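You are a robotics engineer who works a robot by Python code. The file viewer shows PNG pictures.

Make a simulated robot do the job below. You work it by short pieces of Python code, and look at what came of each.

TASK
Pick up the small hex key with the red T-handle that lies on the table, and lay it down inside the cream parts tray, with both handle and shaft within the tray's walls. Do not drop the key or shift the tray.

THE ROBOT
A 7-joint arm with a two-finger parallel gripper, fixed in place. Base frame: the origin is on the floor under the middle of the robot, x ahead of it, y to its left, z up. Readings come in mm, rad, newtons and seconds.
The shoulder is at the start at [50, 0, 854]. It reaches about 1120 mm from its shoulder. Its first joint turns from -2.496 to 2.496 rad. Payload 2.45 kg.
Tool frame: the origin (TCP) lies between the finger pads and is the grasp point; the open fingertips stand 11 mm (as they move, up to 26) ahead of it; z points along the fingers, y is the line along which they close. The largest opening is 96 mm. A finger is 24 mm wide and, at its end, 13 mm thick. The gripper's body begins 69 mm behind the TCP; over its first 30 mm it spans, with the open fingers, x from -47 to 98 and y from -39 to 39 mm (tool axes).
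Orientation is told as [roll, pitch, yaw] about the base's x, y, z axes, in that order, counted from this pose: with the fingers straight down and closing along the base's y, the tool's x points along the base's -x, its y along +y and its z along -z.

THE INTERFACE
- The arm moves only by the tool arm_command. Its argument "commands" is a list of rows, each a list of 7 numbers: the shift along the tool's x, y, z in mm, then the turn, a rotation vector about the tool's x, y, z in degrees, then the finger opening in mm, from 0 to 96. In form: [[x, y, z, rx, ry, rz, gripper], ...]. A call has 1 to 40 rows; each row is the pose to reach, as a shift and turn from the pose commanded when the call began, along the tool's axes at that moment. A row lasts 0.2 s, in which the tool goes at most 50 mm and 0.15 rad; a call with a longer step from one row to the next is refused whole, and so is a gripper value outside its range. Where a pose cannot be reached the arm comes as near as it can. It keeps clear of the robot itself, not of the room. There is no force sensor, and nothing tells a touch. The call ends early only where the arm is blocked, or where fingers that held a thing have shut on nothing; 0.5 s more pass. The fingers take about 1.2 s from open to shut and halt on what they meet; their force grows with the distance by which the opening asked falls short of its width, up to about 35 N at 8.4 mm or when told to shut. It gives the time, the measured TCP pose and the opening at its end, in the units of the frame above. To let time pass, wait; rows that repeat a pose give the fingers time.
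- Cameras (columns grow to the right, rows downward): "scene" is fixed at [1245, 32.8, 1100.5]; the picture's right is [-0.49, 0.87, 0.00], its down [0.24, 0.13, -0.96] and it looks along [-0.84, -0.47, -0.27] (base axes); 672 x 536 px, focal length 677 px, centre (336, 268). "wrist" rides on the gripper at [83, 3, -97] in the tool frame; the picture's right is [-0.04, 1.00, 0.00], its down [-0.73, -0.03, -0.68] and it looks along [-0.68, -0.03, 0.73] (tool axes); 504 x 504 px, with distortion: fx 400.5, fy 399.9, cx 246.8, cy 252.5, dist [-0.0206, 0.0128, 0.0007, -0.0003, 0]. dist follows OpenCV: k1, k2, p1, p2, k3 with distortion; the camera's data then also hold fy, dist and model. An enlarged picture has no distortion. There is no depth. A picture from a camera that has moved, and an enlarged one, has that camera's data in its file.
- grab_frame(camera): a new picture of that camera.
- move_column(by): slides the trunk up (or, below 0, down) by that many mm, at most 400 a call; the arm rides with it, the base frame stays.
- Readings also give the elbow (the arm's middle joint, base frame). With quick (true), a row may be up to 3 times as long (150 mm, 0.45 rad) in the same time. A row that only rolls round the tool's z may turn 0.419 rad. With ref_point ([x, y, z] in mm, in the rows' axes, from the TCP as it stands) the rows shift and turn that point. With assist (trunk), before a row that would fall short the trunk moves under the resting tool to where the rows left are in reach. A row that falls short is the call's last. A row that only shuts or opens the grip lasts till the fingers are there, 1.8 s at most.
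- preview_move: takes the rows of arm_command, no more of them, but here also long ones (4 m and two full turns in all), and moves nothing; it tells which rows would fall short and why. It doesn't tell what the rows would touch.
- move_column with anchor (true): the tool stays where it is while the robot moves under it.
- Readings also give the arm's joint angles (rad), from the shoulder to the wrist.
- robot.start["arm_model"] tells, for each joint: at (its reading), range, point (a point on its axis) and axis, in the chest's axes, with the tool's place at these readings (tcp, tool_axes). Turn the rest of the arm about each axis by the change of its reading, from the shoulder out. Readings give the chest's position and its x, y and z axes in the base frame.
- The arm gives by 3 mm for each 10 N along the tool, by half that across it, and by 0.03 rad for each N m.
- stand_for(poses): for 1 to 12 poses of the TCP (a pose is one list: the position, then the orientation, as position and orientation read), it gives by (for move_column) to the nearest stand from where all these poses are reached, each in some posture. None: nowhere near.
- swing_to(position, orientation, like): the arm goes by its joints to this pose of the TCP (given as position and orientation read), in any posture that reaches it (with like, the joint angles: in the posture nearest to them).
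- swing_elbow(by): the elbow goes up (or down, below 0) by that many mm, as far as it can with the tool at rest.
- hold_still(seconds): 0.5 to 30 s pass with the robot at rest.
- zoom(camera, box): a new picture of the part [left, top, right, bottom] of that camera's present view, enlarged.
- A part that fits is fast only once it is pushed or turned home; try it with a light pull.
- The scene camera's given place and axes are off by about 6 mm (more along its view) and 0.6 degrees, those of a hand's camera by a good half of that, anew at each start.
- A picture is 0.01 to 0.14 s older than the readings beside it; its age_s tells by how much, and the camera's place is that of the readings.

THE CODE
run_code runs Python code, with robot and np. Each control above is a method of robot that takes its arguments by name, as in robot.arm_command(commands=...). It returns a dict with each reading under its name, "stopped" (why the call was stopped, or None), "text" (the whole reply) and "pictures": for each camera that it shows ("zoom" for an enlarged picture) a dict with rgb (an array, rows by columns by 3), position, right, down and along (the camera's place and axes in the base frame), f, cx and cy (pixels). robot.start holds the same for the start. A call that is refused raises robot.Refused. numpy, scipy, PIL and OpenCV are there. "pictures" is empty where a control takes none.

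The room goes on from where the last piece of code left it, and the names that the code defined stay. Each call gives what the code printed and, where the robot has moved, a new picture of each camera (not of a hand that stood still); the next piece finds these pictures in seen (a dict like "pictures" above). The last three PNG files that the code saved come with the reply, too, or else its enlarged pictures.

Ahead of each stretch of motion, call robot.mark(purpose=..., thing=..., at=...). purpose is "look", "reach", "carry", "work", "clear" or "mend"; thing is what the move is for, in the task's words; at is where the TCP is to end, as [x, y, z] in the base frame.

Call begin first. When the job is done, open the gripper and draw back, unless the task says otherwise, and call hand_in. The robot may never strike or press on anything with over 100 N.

Request:
begin()

```text
The code runs in /workdir/runs/start0.
time: 0.0
position: [268.4, -378.3, 998.8]
orientation: [0.0, 0.001, 0.0]
grip_width: 95.8
joint angles: [1.009, 0.077, 0.038, 0.429, -0.082, 0.398, -0.995]
elbow: [158.7, -206.9, 1371.4]
trunk travel left (down, up): [-514.0, 126.0]
chest position: [0.4, 0.3, 939.0]
chest axes: [[1.0, -0.0002, 0.0], [0.0002, 1.0, 0.0], [0.0, 0.0, 1.0]]
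at 0 s; pictures: scene, wrist
```

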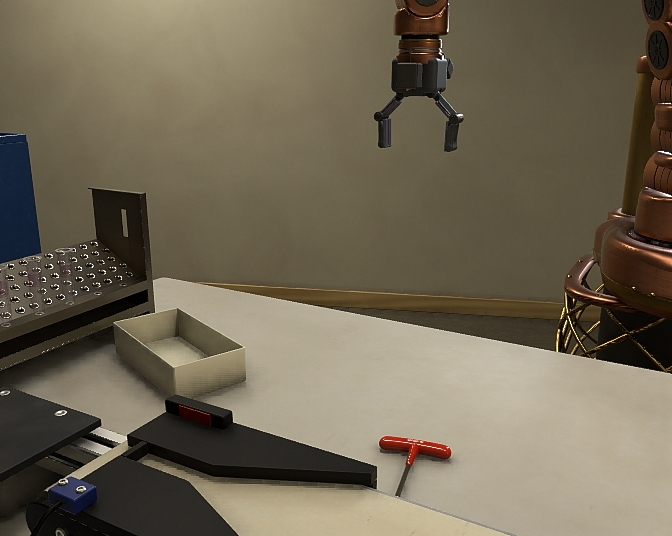

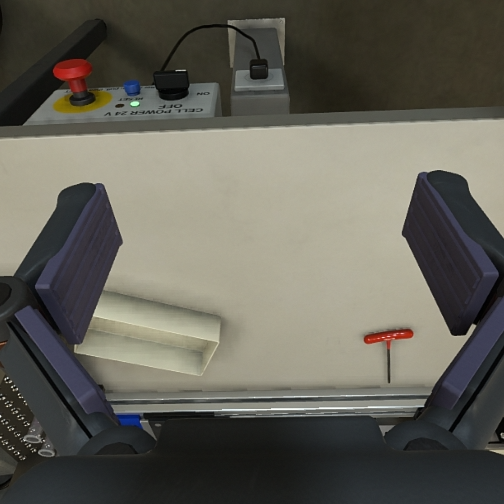

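```python
from PIL import Image
import json
s=robot.start
for k,v in s.items():
    if k!='pictures': print(k,v)
for c,p in s['pictures'].items():
    print(c,{k:v for k,v in p.items() if k!='rgb'})
z1=robot.zoom(camera='scene',box=[360,405,480,515])
z2=robot.zoom(camera='wrist',box=[345,310,435,400])
z3=robot.zoom(camera='scene',box=[95,285,265,420])
for i,z in enumerate((z1,z2,z3)):
    p=z['pictures']['zoom']; print({k:v for k,v in p.items() if k!='rgb'},p['rgb'].shape)
    Image.fromarray(p['rgb']).save(f'z{i+1}.png')
```

```text
stopped None
text time: 0.0
position: [268.4, -378.3, 998.8]
orientation: [0.0, 0.001, 0.0]
grip_width: 95.8
joint angles: [1.009, 0.077, 0.038, 0.429, -0.082, 0.398, -0.995]
elbow: [158.7, -206.9, 1371.4]
trunk travel left (down, up): [-514.0, 126.0]
chest position: [0.4, 0.3, 939.0]
chest axes: [[1.0, -0.0002, 0.0], [0.0002, 1.0, 0.0], [0.0, 0.0, 1.0]]
time 0.0
position [268.4, -378.3, 998.8]
orientation [0.0, 0.001, 0.0]
grip_width 95.8
joint angles [1.009, 0.077, 0.038, 0.429, -0.082, 0.398, -0.995]
elbow [158.7, -206.9, 1371.4]
trunk travel left (down, up) [-514.0, 126.0]
chest position [0.4, 0.3, 939.0]
chest axes [[1.0, -0.0002, 0.0], [0.0002, 1.0, 0.0], [0.0, 0.0, 1.0]]
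arm_model {'at': [1.00793, 0.07627, 0.03927, 0.42953, -0.08221, 0.39828, -0.99519], 'range': [[-2.46091, 2.46091], [-0.41888, 0.64577], [-0.62832, 0.62832], [-0.29671, 0.64577], [-2.86234, 2.86234], [-0.68068, 0.68068], [-3.00197, 3.00197]], 'point': [[50.0, 0.0, -84.9], [58.5, -13.4, 138.4], [73.1, -41.6, 274.2], [161.2, -210.3, 432.7], [196.5, -264.7, 407.1], [269.6, -377.5, 271.5], [269.5, -377.5, 211.5]], 'axis': [[0.0, 0.0, -1.0], [2.5372, 1.6008, -0.0001], [1.0393, -1.6473, -0.454], [3.4105, 2.0676, 0.3051], [0.5061, -0.7806, -0.3668], [2.5172, 1.6321, -0.0006], [-0.0001, -0.0002, -1.0]], 'slides': [False, False, False, False, False, False, False], 'tcp': [269.5, -377.6, 59.9], 'tool_axes': [[-1.0, 0.0004, 0.0001], [0.0004, 1.0, -0.0002], [-0.0001, -0.0002, -1.0]]}
scene {'position': array([1245. ,   32.8, 1100.5]), 'right': array([-0.4869,  0.8735,  0.    ]), 'down': array([ 0.2396,  0.1335, -0.9617]), 'along': array([-0.84  , -0.4682, -0.2743]), 'f': 677.1, 'cx': 336.0, 'cy': 268.0, 'age_s': 0.108}
wrist {'position': array([ 187.6, -374.8, 1096.9]), 'right': array([4.020e-02, 9.992e-01, 2.000e-04]), 'down': array([ 0.7339, -0.0297,  0.6786]), 'along': array([ 0.6781, -0.0271, -0.7345]), 'f': 400.5, 'cx': 246.8, 'cy': 252.5, 'fy': 399.9, 'dist': array([-0.0206,  0.0128,  0.0007, -0.0003,  0.    ]), 'model': 'radial', 'age_s': 0.026}
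{'position': array([1245. ,   32.8, 1100.5]), 'right': array([-0.4869,  0.8735,  0.    ]), 'down': array([ 0.2396,  0.1335, -0.9617]), 'along': array([-0.84  , -0.4682, -0.2743]), 'f': 3299.5, 'cx': -73.3, 'cy': -667.6, 'age_s': 0.108} (536, 672, 3)
{'position': array([ 187.6, -374.8, 1096.9]), 'right': array([4.020e-02, 9.992e-01, 2.000e-04]), 'down': array([ 0.7339, -0.0297,  0.6786]), 'along': array([ 0.6781, -0.0271, -0.7345]), 'f': 2220.1, 'cx': -545.6, 'cy': -319.3, 'age_s': 0.026} (504, 504, 3)
{'position': array([1245. ,   32.8, 1100.5]), 'right': array([-0.4869,  0.8735,  0.    ]), 'down': array([ 0.2396,  0.1335, -0.9617]), 'along': array([-0.84  , -0.4682, -0.2743]), 'f': 2676.7, 'cx': 952.7, 'cy': -66.0, 'age_s': 0.108} (536, 672, 3)
at 0 s; pictures: z1.png, z2.png, z3.png
```

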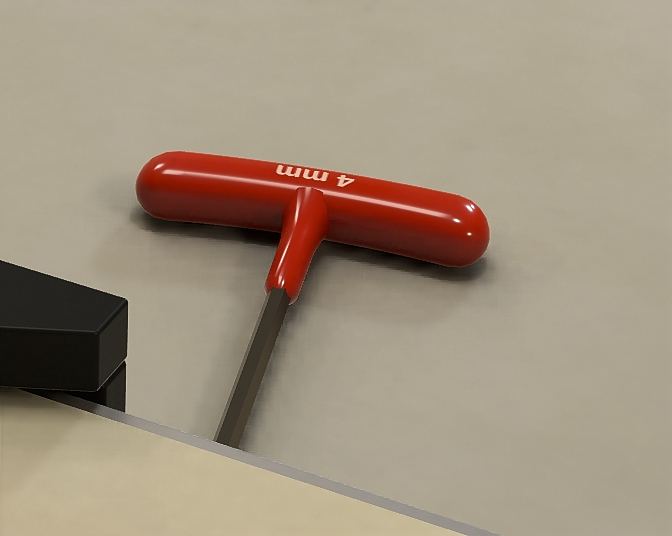

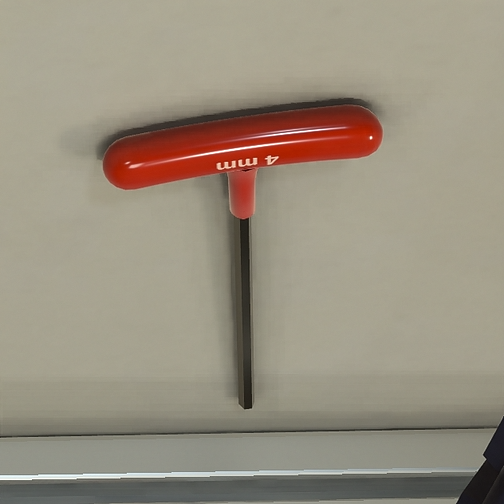

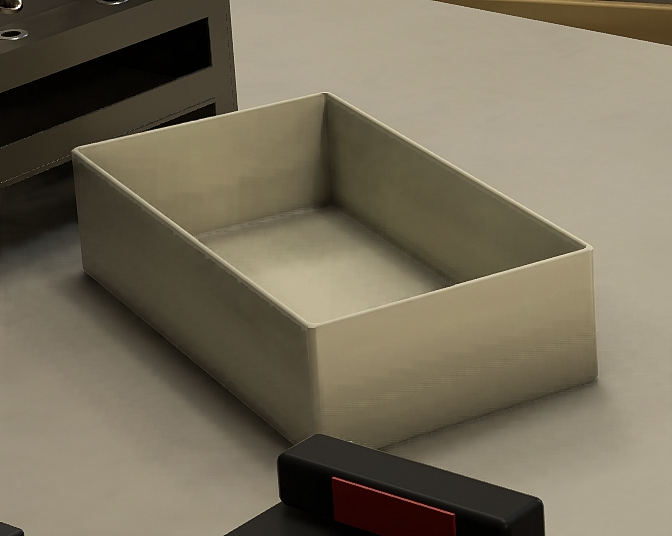

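```python
z4=robot.zoom(camera='wrist',box=[65,250,235,420])
z5=robot.zoom(camera='scene',box=[0,330,260,536])
z6=robot.zoom(camera='wrist',box=[250,280,450,480])
for i,z in zip((4,5,6),(z4,z5,z6)):
    p=z['pictures']['zoom']; print({k:v for k,v in p.items() if k!='rgb'},p['rgb'].shape)
    Image.fromarray(p['rgb']).save(f'z{i}.png')
import cv2
def ray(p,u,v):
    if 'dist' in p and p.get('dist') is not None:
        K=np.array([[p['f'],0,p['cx']],[0,p.get('fy',p['f']),p['cy']],[0,0,1]])
        x,y=cv2.undistortPoints(np.array([[[u,v]]],float),K,np.array(p['dist']))[0,0]
    else:
        x=(u-p['cx'])/p['f'];y=(v-p['cy'])/p['f']
    d=np.array(p['along'])+x*np.array(p['right'])+y*np.array(p['down'])
    return np.array(p['position'],float),d/np.linalg.norm(d)
def tri(*rs):
    A=np.zeros((3,3));b=np.zeros(3)
    for o,d in rs:
        M=np.eye(3)-np.outer(d,d);A+=M;b+=M@o
    X=np.linalg.solve(A,b)
    return X.round(1),[round(float(np.linalg.norm(np.cross(X-o,d))),1) for o,d in rs]
def onz(r,z):
    o,d=r;return (o+d*(z-o[2])/d[2]).round(1)
P=lambda z:z['pictures']['zoom']
print('left end',tri(ray(P(z1),170,186),ray(P(z2),128,164)))
print('right end',tri(ray(P(z1),455,231),ray(P(z2),358,131)))
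print('collar',tri(ray(P(z1),279,297),ray(P(z2),244,215)))
```

```text
{'position': array([ 187.6, -374.8, 1096.9]), 'right': array([4.020e-02, 9.992e-01, 2.000e-04]), 'down': array([ 0.7339, -0.0297,  0.6786]), 'along': array([ 0.6781, -0.0271, -0.7345]), 'f': 1179.6, 'cx': 538.3, 'cy': 7.5, 'age_s': 0.026} (504, 504, 3)
{'position': array([1245. ,   32.8, 1100.5]), 'right': array([-0.4869,  0.8735,  0.    ]), 'down': array([ 0.2396,  0.1335, -0.9617]), 'along': array([-0.84  , -0.4682, -0.2743]), 'f': 1750.1, 'cx': 868.4, 'cy': -156.7, 'age_s': 0.108} (536, 672, 3)
{'position': array([ 187.6, -374.8, 1096.9]), 'right': array([4.020e-02, 9.992e-01, 2.000e-04]), 'down': array([ 0.7339, -0.0297,  0.6786]), 'along': array([ 0.6781, -0.0271, -0.7345]), 'f': 1000.3, 'cx': -7.9, 'cy': -68.8, 'age_s': 0.026} (504, 504, 3)
left end (array([ 695. , -215.3,  747.2]), [1.3, 1.3])
right end (array([ 682.3, -157.8,  747.2]), [2.0, 2.0])
collar (array([ 721. , -179.5,  746.8]), [1.7, 1.7])
at 0 s; pictures: z4.png, z5.png, z6.png
```

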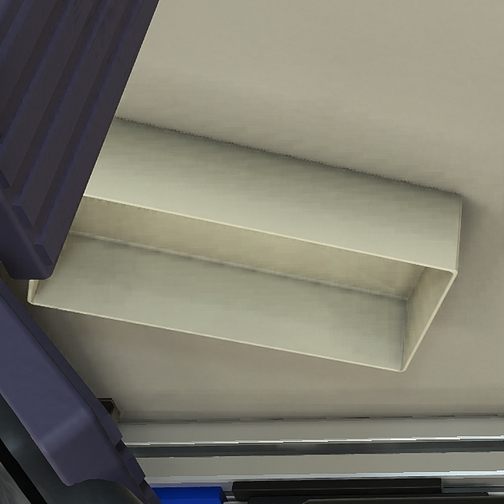

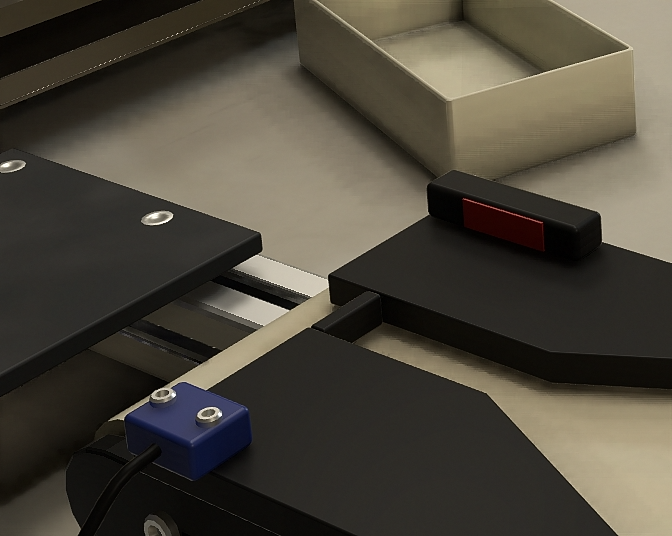

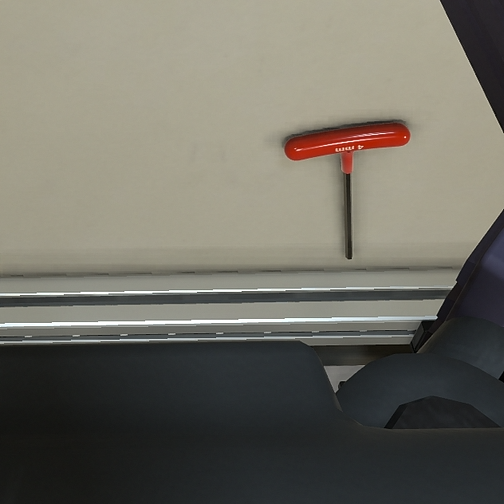

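```python
print('A',tri(ray(P(z3),74,151),ray(P(z4),29,302)))
print('C',tri(ray(P(z3),592,248),ray(P(z4),457,271)))
print('D',tri(ray(P(z3),312,327),ray(P(z4),403,371)))
print('Cb',tri(ray(P(z3),597,378),ray(P(z4),461,196)))
for z in (780,785,790):
    print(z,[onz(ray(P(z3),*q),z) for q in ((74,151),(326,94),(592,248),(312,327))])
for z in (738,742,746):
    print('tip',z,onz(ray(P(z2),246,406),z))
w=robot.start['pictures']['wrist'];sc=robot.start['pictures']['scene']
for z in (740,780,820,860):
    print(z,'rail',[onz(ray(P(z6),*q),z) for q in ((10,275),(440,267),(10,295),(440,287),(10,325),(430,318),(10,343))], 'scene edge',[onz(ray(sc,*q),z) for q in ((378,491),(510,535))])
```

```text
A (array([ 653.9, -632.5,  785.1]), [0.5, 0.5])
C (array([ 637.6, -430.5,  785. ]), [0.9, 0.9])
D (array([ 723. , -465.2,  784.9]), [0.9, 0.9])
Cb (array([ 637.6, -430.6,  742. ]), [0.7, 0.7])
780 [array([ 643.8, -644.2,  780. ]), array([ 557.5, -609.3,  780. ]), array([ 627.1, -439.3,  780. ]), array([ 714.1, -474.5,  780. ])]
785 [array([ 653.2, -633.7,  785. ]), array([ 568.3, -599.3,  785. ]), array([ 636.8, -432. ,  785. ]), array([ 722.4, -466.6,  785. ])]
790 [array([ 662.6, -623.1,  790. ]), array([ 579. , -589.3,  790. ]), array([ 646.4, -424.6,  790. ]), array([ 730.7, -458.7,  790. ])]
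tip 738 [ 840.1 -151.2  738. ]
tip 742 [ 832.8 -153.7  742. ]
tip 746 [ 825.6 -156.2  746. ]
740 rail [array([ 850.5, -388.6,  740. ]), array([851.6, -85.7, 740. ]), array([ 879.7, -389.5,  740. ]), array([880.5, -78.2, 740. ]), array([ 926.6, -390.8,  740. ]), array([928.2, -73.2, 740. ]), array([ 956.8, -391.6,  740. ])] scene edge [array([ 762.4, -192.9,  740. ]), array([764.7, -72.6, 740. ])]
780 rail [array([ 776.2, -387.1,  780. ]), array([ 777.1, -118.1,  780. ]), array([ 802.1, -387.8,  780. ]), array([ 802.8, -111.4,  780. ]), array([ 843.8, -389. ,  780. ]), array([ 845.2, -107. ,  780. ]), array([ 870.6, -389.7,  780. ])] scene edge [array([ 815.9, -167.9,  780. ]), array([818. , -60.9, 780. ])]
820 rail [array([ 701.9, -385.5,  820. ]), array([ 702.7, -150.5,  820. ]), array([ 724.6, -386.2,  820. ]), array([ 725.2, -144.7,  820. ]), array([ 761. , -387.2,  820. ]), array([ 762.2, -140.8,  820. ]), array([ 784.4, -387.8,  820. ])] scene edge [array([ 869.5, -142.8,  820. ]), array([871.3, -49.2, 820. ])]
860 rail [array([ 627.6, -384. ,  860. ]), array([ 628.3, -182.9,  860. ]), array([ 647. , -384.5,  860. ]), array([ 647.5, -177.9,  860. ]), array([ 678.2, -385.4,  860. ]), array([ 679.2, -174.6,  860. ]), array([ 698.2, -386. ,  860. ])] scene edge [array([ 923. , -117.8,  860. ]), array([924.6, -37.5, 860. ])]
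at 0 s; pictures: none, as the robot has not moved
```

```python
z7=robot.zoom(camera='scene',box=[0,170,270,390])
z8=robot.zoom(camera='wrist',box=[0,340,160,500])
z9=robot.zoom(camera='scene',box=[330,20,510,165])
for i,z in zip((7,8,9),(z7,z8,z9)):
    p=z['pictures']['zoom']
    Image.fromarray(p['rgb']).save(f'z{i}.png')
print(robot.stand_for(poses=[[712,-181,767,0,0,0.223],[712,-181,860,0,0,0.223],[628,-574,860,0,0,1.18],[628,-574,770,0,0,1.18]])['text'])
print(robot.stand_for(poses=[[712,-181,767,0,0,0.223],[712,-181,860,0,0,0.223],[663,-490,860,0,0,-1.96],[663,-490,770,0,0,-1.96]])['text'])
```

```text
by: None
by: None
at 0 s; pictures: scene, wrist, z7.png, z8.png, z9.png
```

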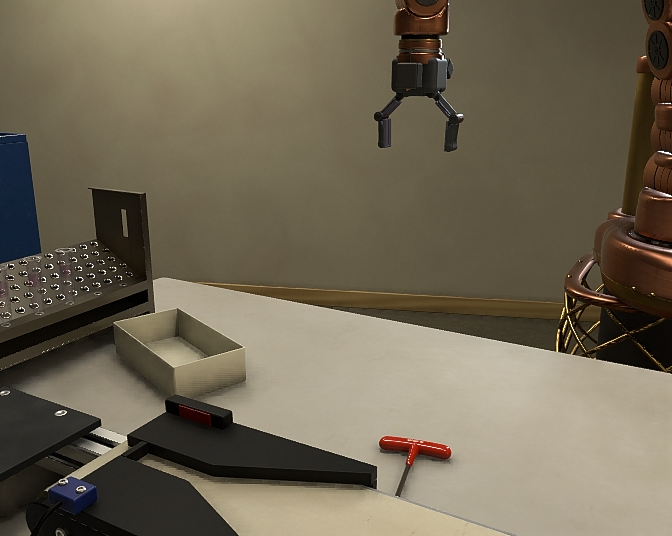

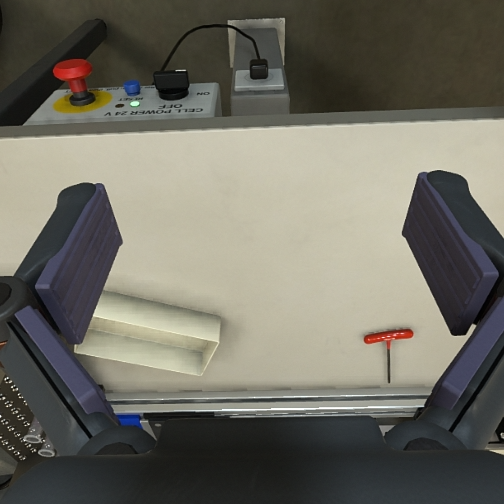

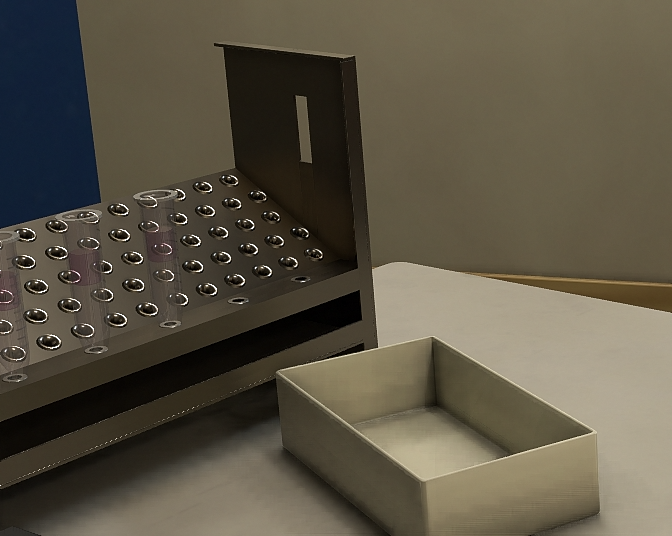

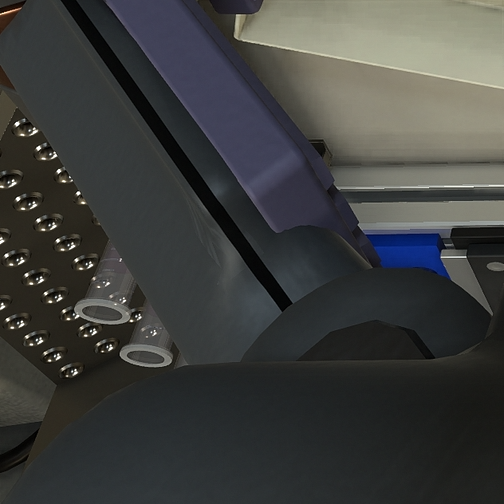

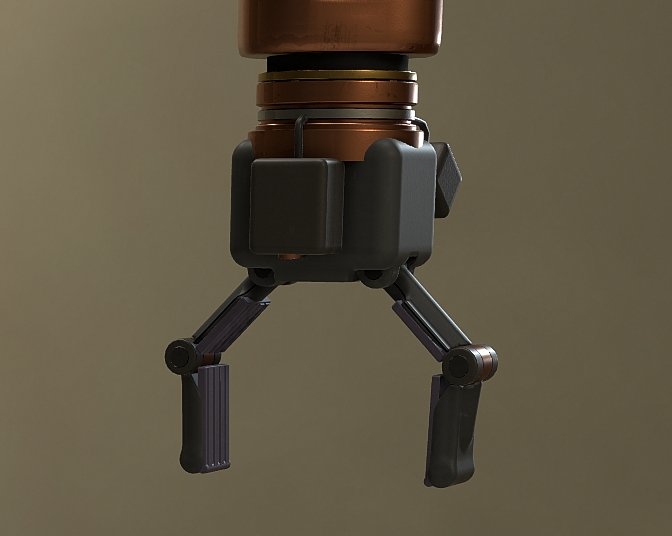

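```python
from scipy.spatial.transform import Rotation as Rot
R0=np.diag([-1.,1,-1])
def Rof(o): return Rot.from_euler('xyz',o).as_matrix()@R0
def oof(R): return Rot.from_matrix(R@R0.T).as_euler('xyz')
for p in [[712,-181,767,0,0,0.223],[712,-181,860,0,0,0.223],[628,-574,860,0,0,1.18],[628,-574,770,0,0,1.18],[663,-490,860,0,0,-1.96],[663,-490,770,0,0,-1.96]]:
    print(p,robot.stand_for(poses=[p])['text'])
def row(p0,Ra,p1,Rb,g):
    return [*map(float,Ra.T@(np.array(p1)-np.array(p0))),*map(float,np.degrees(Rot.from_matrix(Ra.T@Rb).as_rotvec())),float(g)]
p0=np.array(s['position']);Ra=Rof(s['orientation'])
r=robot.preview_move(commands=[row(p0,Ra,[712,-181,860],Rof([0,0,.223]),40),row(p0,Ra,[712,-181,767],Rof([0,0,.223]),40)])
print(r['text'])
```

```text
[712, -181, 767, 0, 0, 0.223] by: 0.0
[712, -181, 860, 0, 0, 0.223] by: 0.0
[628, -574, 860, 0, 0, 1.18] by: None
[628, -574, 770, 0, 0, 1.18] by: None
[663, -490, 860, 0, 0, -1.96] by: None
[663, -490, 770, 0, 0, -1.96] by: None
every row is in reach
at 0 s; pictures: scene, wrist
```

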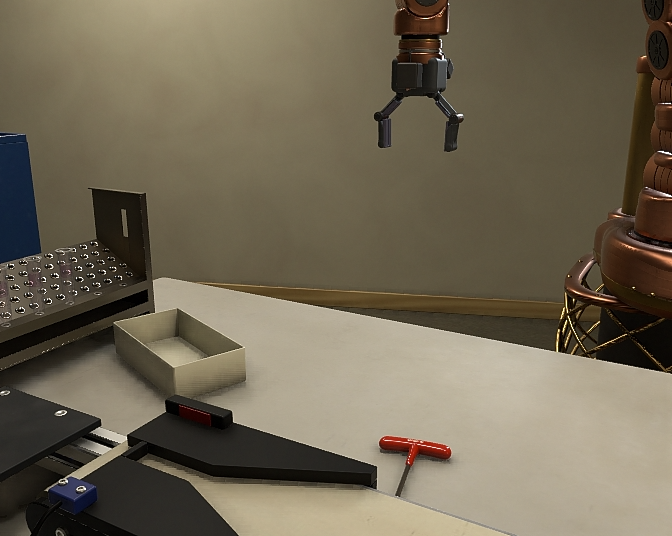

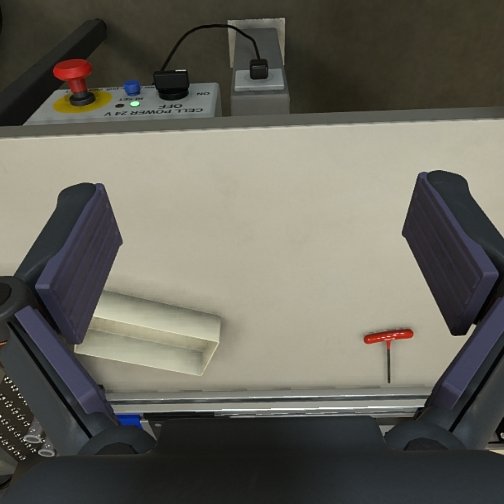

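```python
am=s['arm_model']
def fk(q,chest=np.array([0.4,0.3,939.]),pts=False):
    R=np.eye(3);t=np.zeros(3);L=[]
    for i in range(7):
        a=np.array(am['axis'][i]);p=np.array(am['point'][i])
        L.append(R@p+t+chest)
        Ri=Rot.from_rotvec(a*(q[i]-am['at'][i])).as_matrix()
        t=R@(p-Ri@p)+t;R=R@Ri
    out=(R@np.array(am['tcp'])+t+chest,R@np.array(am['tool_axes']).T)
    return (*out,L) if pts else out
print(fk(s['joint angles']))
def lean(yaw,pitch,roll=0):
    # pitch>0: fingers point toward the shaft tip direction (heading yaw)
    return Rot.from_euler('z',yaw).as_matrix()@Rot.from_euler('x',roll,degrees=True).as_matrix()@Rot.from_euler('y',-pitch,degrees=True).as_matrix()@R0
for name,pos,yaw,sg in (('handle near',[663,-490],-1.96,1),('handle far',[628,-574],1.18,-1)):
  for z in (770,830):
    for roll in (0,5,10,15):
        out=[]
        for pitch in (0,10,20,30,40):
            R=lean(yaw,sg*pitch,sg*roll)
            out.append(robot.stand_for(poses=[[*pos,z,*map(float,oof(R))]])['by'])
        print(name,z,roll,out, lean(yaw,0,sg*roll)[:,2].round(2))
```

```text
(array([ 269.6760763 , -378.36717777,  998.43224412]), array([[-0.99999787,  0.00131398, -0.00164457],
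       [ 0.00131736,  0.99999709, -0.00207197],
       [ 0.00164193, -0.00207409, -0.99999653]]))
handle near 770 0 [None, None, None, None, None] [ 0.  0. -1.]
handle near 770 5 [None, None, 100.0, 0.0, 0.0] [ 0.08 -0.03 -1.  ]
handle near 770 10 [100.0, 100.0, 100.0, 0.0, 0.0] [ 0.16 -0.07 -0.98]
handle near 770 15 [100.0, 0.0, 0.0, 0.0, 0.0] [ 0.24 -0.1  -0.97]
handle near 830 0 [None, None, None, None, None] [ 0.  0. -1.]
handle near 830 5 [None, None, 100.0, 100.0, 100.0] [ 0.08 -0.03 -1.  ]
handle near 830 10 [100.0, 100.0, 100.0, 100.0, 100.0] [ 0.16 -0.07 -0.98]
handle near 830 15 [100.0, 100.0, 100.0, 0.0, 0.0] [ 0.24 -0.1  -0.97]
handle far 770 0 [None, None, None, None, None] [ 0.  0. -1.]
handle far 770 5 [None, None, None, None, None] [ 0.08 -0.03 -1.  ]
handle far 770 10 [None, None, 0.0, 0.0, 0.0] [ 0.16 -0.07 -0.98]
handle far 770 15 [None, 100.0, 100.0, 0.0, 0.0] [ 0.24 -0.1  -0.97]
handle far 830 0 [None, None, None, None, None] [ 0.  0. -1.]
handle far 830 5 [None, None, None, None, None] [ 0.08 -0.03 -1.  ]
handle far 830 10 [None, None, 100.0, 100.0, 100.0] [ 0.16 -0.07 -0.98]
handle far 830 15 [None, 100.0, 100.0, 100.0, 100.0] [ 0.24 -0.1  -0.97]
at 0 s; pictures: scene, wrist
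```

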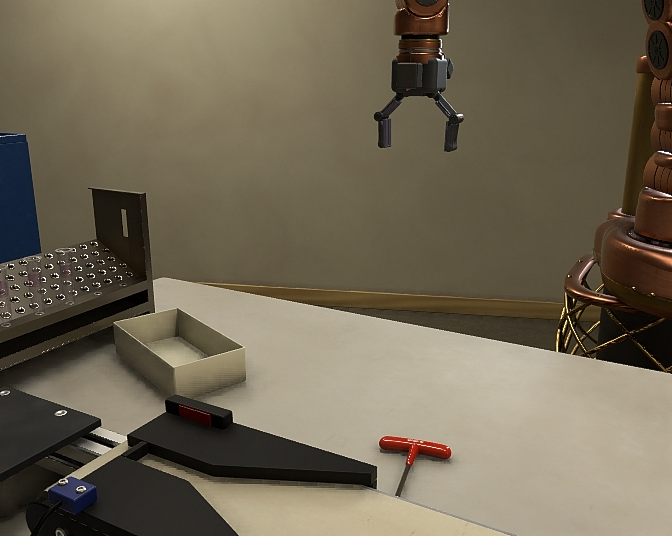

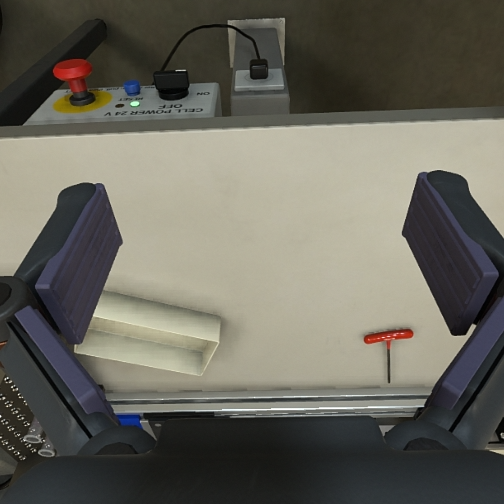

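```python
from scipy.optimize import least_squares
lo,hi=np.array(am['range']).T
def ik(p,R,dz=0,q0=None):
    ch=np.array([0.4,0.3,939.+dz])
    def f(q):
        a,b=fk(q,ch);return np.r_[a-p,300*Rot.from_matrix(b@R.T).as_rotvec(),0.5*q[2]]
    r=least_squares(f,np.clip(q0 if q0 is not None else s['joint angles'],lo+1e-3,hi-1e-3),bounds=(lo,hi))
    return r.x.round(3),round(float(np.linalg.norm(r.fun[:6])),1)
for dz in (0,120):
    print('key',dz,ik([712,-181,767],lean(.223,0),dz))
    for roll in (0,3,6,9,12):
        print(dz,roll,ik([663,-490,770],lean(-1.96,0,roll),dz,[.7,.3,0,.1,0,.5,1.2]))
for pitch in (0,5,10,15,20):
    print(pitch,[ (roll,robot.stand_for(poses=[[663,-490,770,*map(float,oof(lean(-1.96,pitch,roll)))]])['by']) for roll in (2,3,4,5,6,7,8,9,10)])
```

```text
key 0 (array([ 0.251,  0.436,  0.008,  0.028, -0.004,  0.548, -0.491]), 43.0)
0 0 (array([ 0.659,  0.432,  0.008,  0.028, -0.004,  0.503,  1.284]), 123.7)
0 3 (array([0.663, 0.433, 0.01 , 0.028, 0.01 , 0.491, 1.28 ]), 115.4)
0 6 (array([0.666, 0.434, 0.011, 0.028, 0.024, 0.478, 1.275]), 107.3)
0 9 (array([0.67 , 0.436, 0.012, 0.028, 0.039, 0.466, 1.269]), 99.3)
0 12 (array([0.674, 0.437, 0.014, 0.028, 0.055, 0.453, 1.262]), 91.4)
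key 120 (array([ 0.251,  0.495,  0.008,  0.028, -0.001,  0.476, -0.491]), 66.8)
120 0 (array([ 0.658,  0.485,  0.008,  0.028, -0.002,  0.441,  1.285]), 145.9)
120 3 (array([0.662, 0.487, 0.01 , 0.028, 0.012, 0.429, 1.279]), 138.2)
120 6 (array([0.665, 0.489, 0.011, 0.028, 0.027, 0.416, 1.271]), 130.7)
120 9 (array([0.669, 0.491, 0.012, 0.028, 0.043, 0.403, 1.263]), 123.4)
120 12 (array([0.673, 0.493, 0.014, 0.028, 0.06 , 0.389, 1.253]), 116.2)
0 [(2, None), (3, None), (4, None), (5, None), (6, None), (7, None), (8, None), (9, 100.0), (10, 100.0)]
5 [(2, None), (3, None), (4, None), (5, None), (6, None), (7, 0.0), (8, 100.0), (9, 100.0), (10, 100.0)]
10 [(2, None), (3, None), (4, None), (5, None), (6, 0.0), (7, 100.0), (8, 100.0), (9, 100.0), (10, 100.0)]
15 [(2, None), (3, None), (4, None), (5, 0.0), (6, 100.0), (7, 100.0), (8, 100.0), (9, 100.0), (10, 100.0)]
20 [(2, None), (3, None), (4, 0.0), (5, 100.0), (6, 100.0), (7, 100.0), (8, 100.0), (9, 100.0), (10, 100.0)]
at 0 s; pictures: scene, wrist
```

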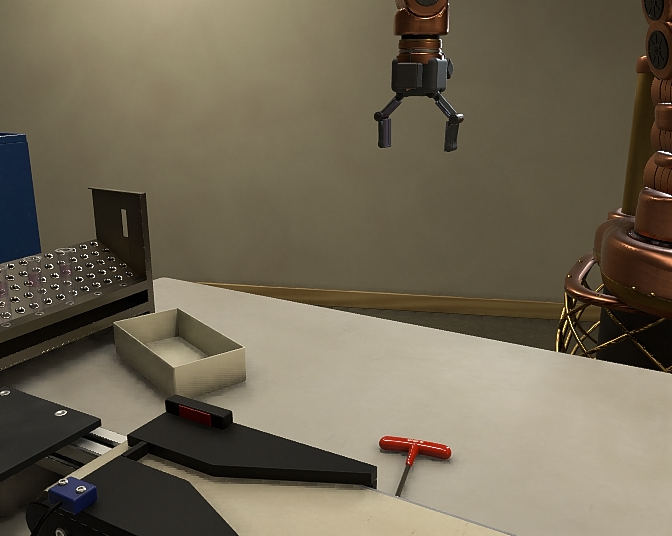

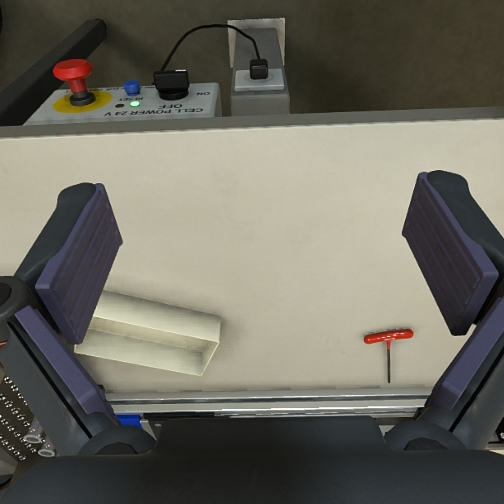

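```python
def prev(poses,p0=p0,Ra=Ra):
    return robot.preview_move(commands=[row(p0,Ra,p,R,30) for p,R in poses])['text']
for pitch,roll in ((0,10),(0,15),(10,10),(20,6),(20,10),(30,5),(30,10),(0,20)):
    print(pitch,roll,prev([([712,-181,830],lean(.223,pitch,roll)),([712,-181,767],lean(.223,pitch,roll)),([690,-200,850],lean(.223,pitch,roll)),([640,-350,850],lean(-.9,pitch,roll)),([663,-490,835],lean(-1.96,pitch,roll)),([663,-490,770],lean(-1.96,pitch,roll))]))
```

```text
0 10 every row is in reach
0 15 every row is in reach
10 10 every row is in reach
20 6 every row is in reach
20 10 every row is in reach
30 5 every row is in reach
30 10 every row is in reach
0 20 every row is in reach
at 0 s; pictures: scene, wrist
```

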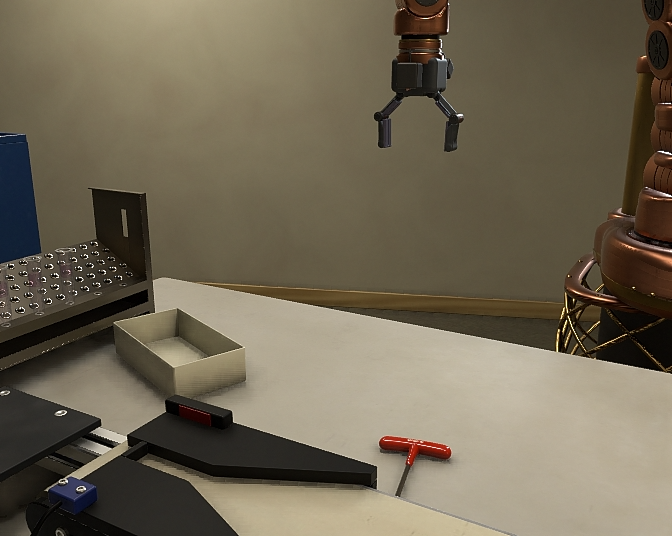

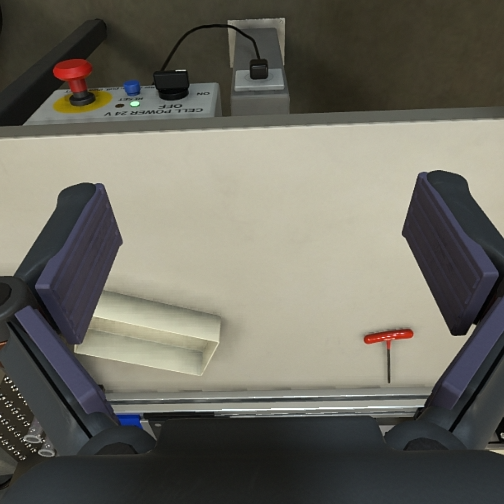

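```python
for pitch,roll in ((0,0),(0,3),(0,5),(0,7),(10,0),(10,3),(10,5),(15,0),(15,3),(20,0),(20,3),(30,0)):
    print(pitch,roll,prev([([712,-181,830],lean(.223,pitch,roll)),([712,-181,767],lean(.223,pitch,roll)),([690,-200,850],lean(.223,pitch,roll)),([640,-350,850],lean(-.9,pitch,roll)),([663,-490,835],lean(-1.96,pitch,roll)),([663,-490,770],lean(-1.96,pitch,roll))]))
    print('   b',prev([([712,-181,830],lean(.223,pitch,roll)),([712,-181,767],lean(.223,pitch,roll)),([690,-200,850],lean(.223,pitch,roll)),([640,-350,850],lean(-.9,pitch,roll)),([663,-490,835],lean(-1.96,pitch,10)),([663,-490,770],lean(-1.96,pitch,roll))]))
```

```text
0 0 would fall short: row 5, 6 (row 5: joint 6 at its end (1 is at the shoulder); short by 63.0 mm and 0.471 rad; no clear posture reaches the last pose from here; it does with the tool turned by [-0.105, -0.244, 0.0] rad about the base axes; with assist the robot looks for a place from which the rows are in reach)
   b would fall short: row 6 (row 6: the arm can't take that pose from this posture; short by 65.0 mm and 0.192 rad; no clear posture reaches the last pose from here; it does with the tool turned by [-0.105, -0.244, 0.0] rad about the base axes; with assist the robot looks for a place from which the rows are in reach)
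0 3 would fall short: row 5, 6 (row 5: the arm can't take that pose from this posture; short by 45.0 mm and 0.332 rad; no clear posture reaches the last pose from here; it does with the tool turned by [0.105, -0.244, 0.017] rad about the base axes; with assist the robot looks for a place from which the rows are in reach)
   b would fall short: row 6 (row 6: the arm can't take that pose from this posture; short by 63.0 mm and 0.122 rad; no clear posture reaches the last pose from here; it does with the tool turned by [0.105, -0.244, 0.017] rad about the base axes; with assist the robot looks for a place from which the rows are in reach)
0 5 would fall short: row 5, 6 (row 5: the arm can't take that pose from this posture; short by 34.0 mm and 0.262 rad; no clear posture reaches the last pose from here; it does with the tool turned by [0.105, -0.244, 0.017] rad about the base axes; with assist the robot looks for a place from which the rows are in reach)
   b would fall short: row 6 (row 6: the arm can't take that pose from this posture; short by 65.0 mm and 0.087 rad; no clear posture reaches the last pose from here; it does with the tool turned by [0.105, -0.244, 0.017] rad about the base axes; with assist the robot looks for a place from which the rows are in reach)
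0 7 would fall short: row 5, 6 (row 5: the arm can't take that pose from this posture; short by 21.0 mm and 0.157 rad; no clear posture reaches the last pose from here; it does with the tool turned by [0.105, -0.244, 0.017] rad about the base axes; with assist the robot looks for a place from which the rows are in reach)
   b would fall short: row 6 (row 6: the arm can't take that pose from this posture; short by 43.0 mm and 0.035 rad; no clear posture reaches the last pose from here; it does with the tool turned by [0.105, -0.244, 0.017] rad about the base axes; with assist the robot looks for a place from which the rows are in reach)
10 0 would fall short: row 5, 6 (row 5: the arm can't take that pose from this posture; short by 34.0 mm and 0.262 rad; no clear posture reaches the last pose from here; it does with the tool turned by [0.105, -0.244, 0.035] rad about the base axes; with assist the robot looks for a place from which the rows are in reach)
   b would fall short: row 6 (row 6: the arm can't take that pose from this posture; short by 43.0 mm and 0.14 rad; no clear posture reaches the last pose from here; it does with the tool turned by [0.105, -0.244, 0.035] rad about the base axes; with assist the robot looks for a place from which the rows are in reach)
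10 3 would fall short: row 5, 6 (row 5: the arm can't take that pose from this posture; short by 20.0 mm and 0.157 rad; no clear posture reaches the last pose from here; it does with the tool turned by [0.105, -0.244, 0.035] rad about the base axes; with assist the robot looks for a place from which the rows are in reach)
   b would fall short: row 6 (row 6: the arm can't take that pose from this posture; short by 30.0 mm and 0.052 rad; no clear posture reaches the last pose from here; it does with the tool turned by [0.105, -0.244, 0.035] rad about the base axes; with assist the robot looks for a place from which the rows are in reach)
10 5 would fall short: row 5, 6 (row 5: the arm can't take that pose from this posture; short by 11.0 mm and 0.087 rad; no clear posture reaches the last pose from here; it does with the tool turned by [0.105, -0.244, 0.052] rad about the base axes; with assist the robot looks for a place from which the rows are in reach)
   b would fall short: row 6 (row 6: the arm can't take that pose from this posture; short by 11.0 mm and 0.017 rad; no clear posture reaches the last pose from here; it does with the tool turned by [0.105, -0.244, 0.052] rad about the base axes; with assist the robot looks for a place from which the rows are in reach)
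15 0 would fall short: row 5, 6 (row 5: the arm can't take that pose from this posture; short by 25.0 mm and 0.192 rad; no clear posture reaches the last pose from here; it does with the tool turned by [0.105, -0.244, 0.052] rad about the base axes; with assist the robot looks for a place from which the rows are in reach)
   b would fall short: row 6 (row 6: the arm can't take that pose from this posture; short by 33.0 mm and 0.087 rad; no clear posture reaches the last pose from here; it does with the tool turned by [0.105, -0.244, 0.052] rad about the base axes; with assist the robot looks for a place from which the rows are in reach)
15 3 would fall short: row 5, 6 (row 5: the arm can't take that pose from this posture; short by 13.0 mm and 0.087 rad; no clear posture reaches the last pose from here; it does with the tool turned by [0.105, -0.227, 0.052] rad about the base axes; with assist the robot looks for a place from which the rows are in reach)
   b would fall short: row 6 (row 6: the arm can't take that pose from this posture; short by 19.0 mm and 0.035 rad; no clear posture reaches the last pose from here; it does with the tool turned by [0.105, -0.227, 0.052] rad about the base axes; with assist the robot looks for a place from which the rows are in reach)
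20 0 would fall short: row 5, 6 (row 5: the arm can't take that pose from this posture; short by 18.0 mm and 0.14 rad; no clear posture reaches the last pose from here; it does with the tool turned by [0.105, -0.227, 0.07] rad about the base axes; with assist the robot looks for a place from which the rows are in reach)
   b would fall short: row 6 (row 6: the arm can't take that pose from this posture; short by 27.0 mm and 0.07 rad; no clear posture reaches the last pose from here; it does with the tool turned by [0.105, -0.227, 0.07] rad about the base axes; with assist the robot looks for a place from which the rows are in reach)
20 3 would fall short: row 5, 6 (row 5: the arm can't take that pose from this posture; short by 8.0 mm and 0.052 rad; no clear posture reaches the last pose from here; it does with the tool turned by [0.105, -0.227, 0.07] rad about the base axes; with assist the robot looks for a place from which the rows are in reach)
   b would fall short: row 6 (row 6: the arm can't take that pose from this posture; short by 11.0 mm and 0.017 rad; no clear posture reaches the last pose from here; it does with the tool turned by [0.105, -0.227, 0.07] rad about the base axes; with assist the robot looks for a place from which the rows are in reach)
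30 0 would fall short: row 5, 6 (row 5: the arm can't take that pose from this posture; short by 11.0 mm and 0.07 rad; no clear posture reaches the last pose from here; it does with the tool turned by [0.105, -0.227, 0.087] rad about the base axes; with assist the robot looks for a place from which the rows are in reach)
   b would fall short: row 6 (row 6: the arm can't take that pose from this posture; short by 20.0 mm and 0.052 rad; no clear posture reaches the last pose from here; it does with the tool turned by [0.105, -0.227, 0.087] rad about the base axes; with assist the robot looks for a place from which the rows are in reach)
at 0 s; pictures: scene, wrist
```

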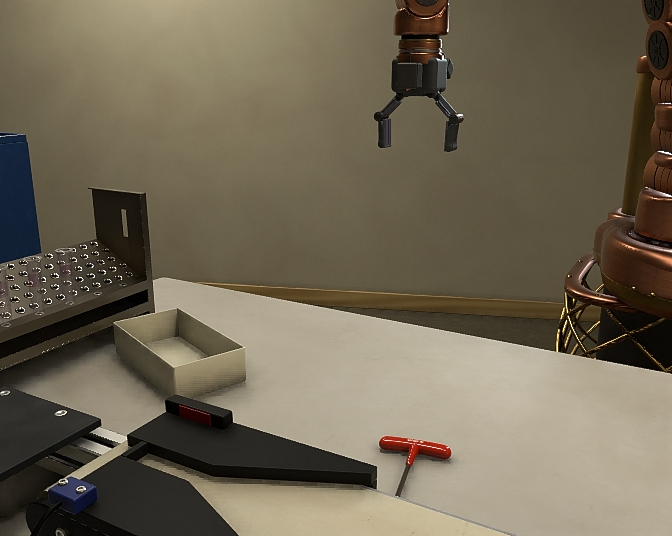

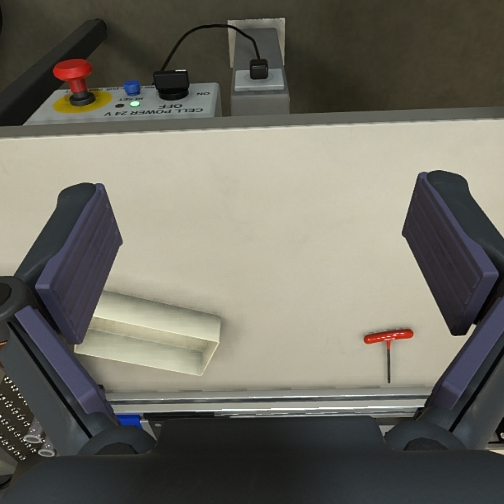

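```python
from scipy.interpolate import CubicSpline
from scipy.spatial.transform import Slerp
cur={'p':np.array(s['position'],float),'R':Rof([0,0,0]),'g':96.}
def ease(n):
    t=np.arange(1,n+1)/n
    return 0.5*t+0.5*(3*t**2-2*t**3) if n>2 else t
def bez(pts,t):
    q=[np.array(a,float) for a in pts]
    while len(q)>1: q=[(1-t)*a+t*b for a,b in zip(q,q[1:])]
    return q[0]
def path(pts,R1,g1,n):
    sl=Slerp([0,1],Rot.from_matrix([cur['R'],R1]))
    return [(bez([cur['p'],*pts],t),sl(min(t,1)).as_matrix(),cur['g']+(g1-cur['g'])*t) for t in ease(n)]
def rows_of(L): return [row(cur['p'],cur['R'],*a) for a in L]
def steps(L):
    Q=[(cur['p'],cur['R'],0)]+L
    return max(np.linalg.norm(b[0]-a[0]) for a,b in zip(Q,Q[1:])),max(Rot.from_matrix(a[1].T@b[1]).magnitude() for a,b in zip(Q,Q[1:]))
def go(L):
    r=robot.arm_command(commands=rows_of(L))
    cur.update(p=np.array(L[-1][0],float),R=L[-1][1],g=L[-1][2])
    print(r['text'],'\nstopped',r['stopped'],'\naim',cur['p'].round(1),oof(cur['R']).round(3))
    return r
yawk=0.223
H=np.array([688.6,-186.5,747.5]);u=np.array([np.cos(yawk),np.sin(yawk),0])
G=H+24*u
Rg=lean(yawk,8,7)
pre=G-Rg[:,2]*(22+50)
L=path([[560,-250,950],pre],Rg,30,15)
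print(pre,steps(L),robot.preview_move(commands=rows_of(L))['text'])
robot.mark(purpose='reach',thing='hex key with the red T-handle',at=[float(v) for v in (G-Rg[:,2]*22)])
r1=go(L)
```

```text
[ 704.15505196 -191.88237724  818.26784677] (np.float64(43.779035895888136), 0.02357575566700231) every row is in reach
time: 3.6
position: [706.8, -191.8, 817.9]
orientation: [0.128, -0.14, 0.203]
grip_width: 29.0
joint angles: [0.433, 0.363, -0.052, 0.195, 0.243, 0.408, -0.627]
elbow: [480.9, -166.0, 1168.4]
joints allow a turn about the tool's z of: [3.665, -2.618]
trunk travel left (down, up): [-514.0, 126.0]
chest position: [0.4, 0.3, 939.0]
chest axes: [[1.0, 0.0, 0.0], [0.0, 1.0, 0.0], [0.0, 0.0, 1.0]] 
stopped None 
aim [ 704.2 -191.9  818.3] [ 0.123 -0.139  0.206]
at 4 s; pictures: scene, wrist
```

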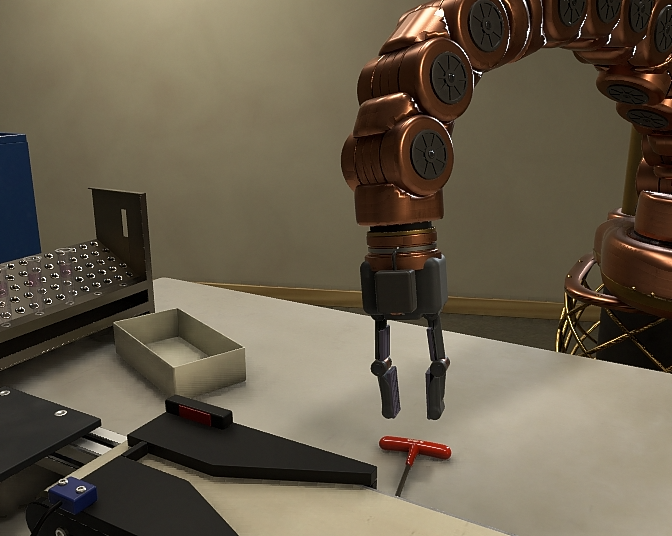

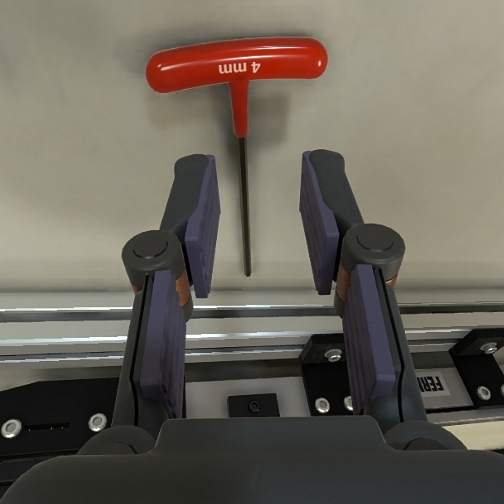

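```python
w1=seen['wrist'];s1=seen['scene']
a1=robot.zoom(camera='wrist',box=[135,10,345,220])
a2=robot.zoom(camera='scene',box=[340,350,490,500])
a3=robot.zoom(camera='wrist',box=[165,130,355,320])
for i,z in enumerate((a1,a2,a3)):
    p=P(z); print({k:v for k,v in p.items() if k!='rgb'},p['rgb'].shape)
    Image.fromarray(p['rgb']).resize((p['rgb'].shape[1]*2,p['rgb'].shape[0]*2),Image.LANCZOS).save(f'a{i+1}.png')
print(a3['text'])
```

```text
{'position': array([ 616.4, -220.5,  903.2]), 'right': array([-0.1762,  0.9756,  0.1307]), 'down': array([0.6439, 0.0138, 0.7649]), 'along': array([ 0.7446,  0.219 , -0.6306]), 'f': 951.0, 'cx': 268.1, 'cy': 581.3, 'age_s': 0.03} (504, 504, 3)
{'position': array([1245. ,   32.8, 1100.5]), 'right': array([-0.4869,  0.8735,  0.    ]), 'down': array([ 0.2396,  0.1335, -0.9617]), 'along': array([-0.84  , -0.4682, -0.2743]), 'f': 2419.6, 'cx': 53.7, 'cy': -293.0, 'age_s': 0.079} (536, 672, 3)
{'position': array([ 616.4, -220.5,  903.2]), 'right': array([-0.1762,  0.9756,  0.1307]), 'down': array([0.6439, 0.0138, 0.7649]), 'along': array([ 0.7446,  0.219 , -0.6306]), 'f': 1057.4, 'cx': 216.8, 'cy': 325.1, 'age_s': 0.03} (504, 504, 3)
2.64 times; it has an f, cx and cy of its own
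at 4 s; pictures: a1.png, a2.png, a3.png
```

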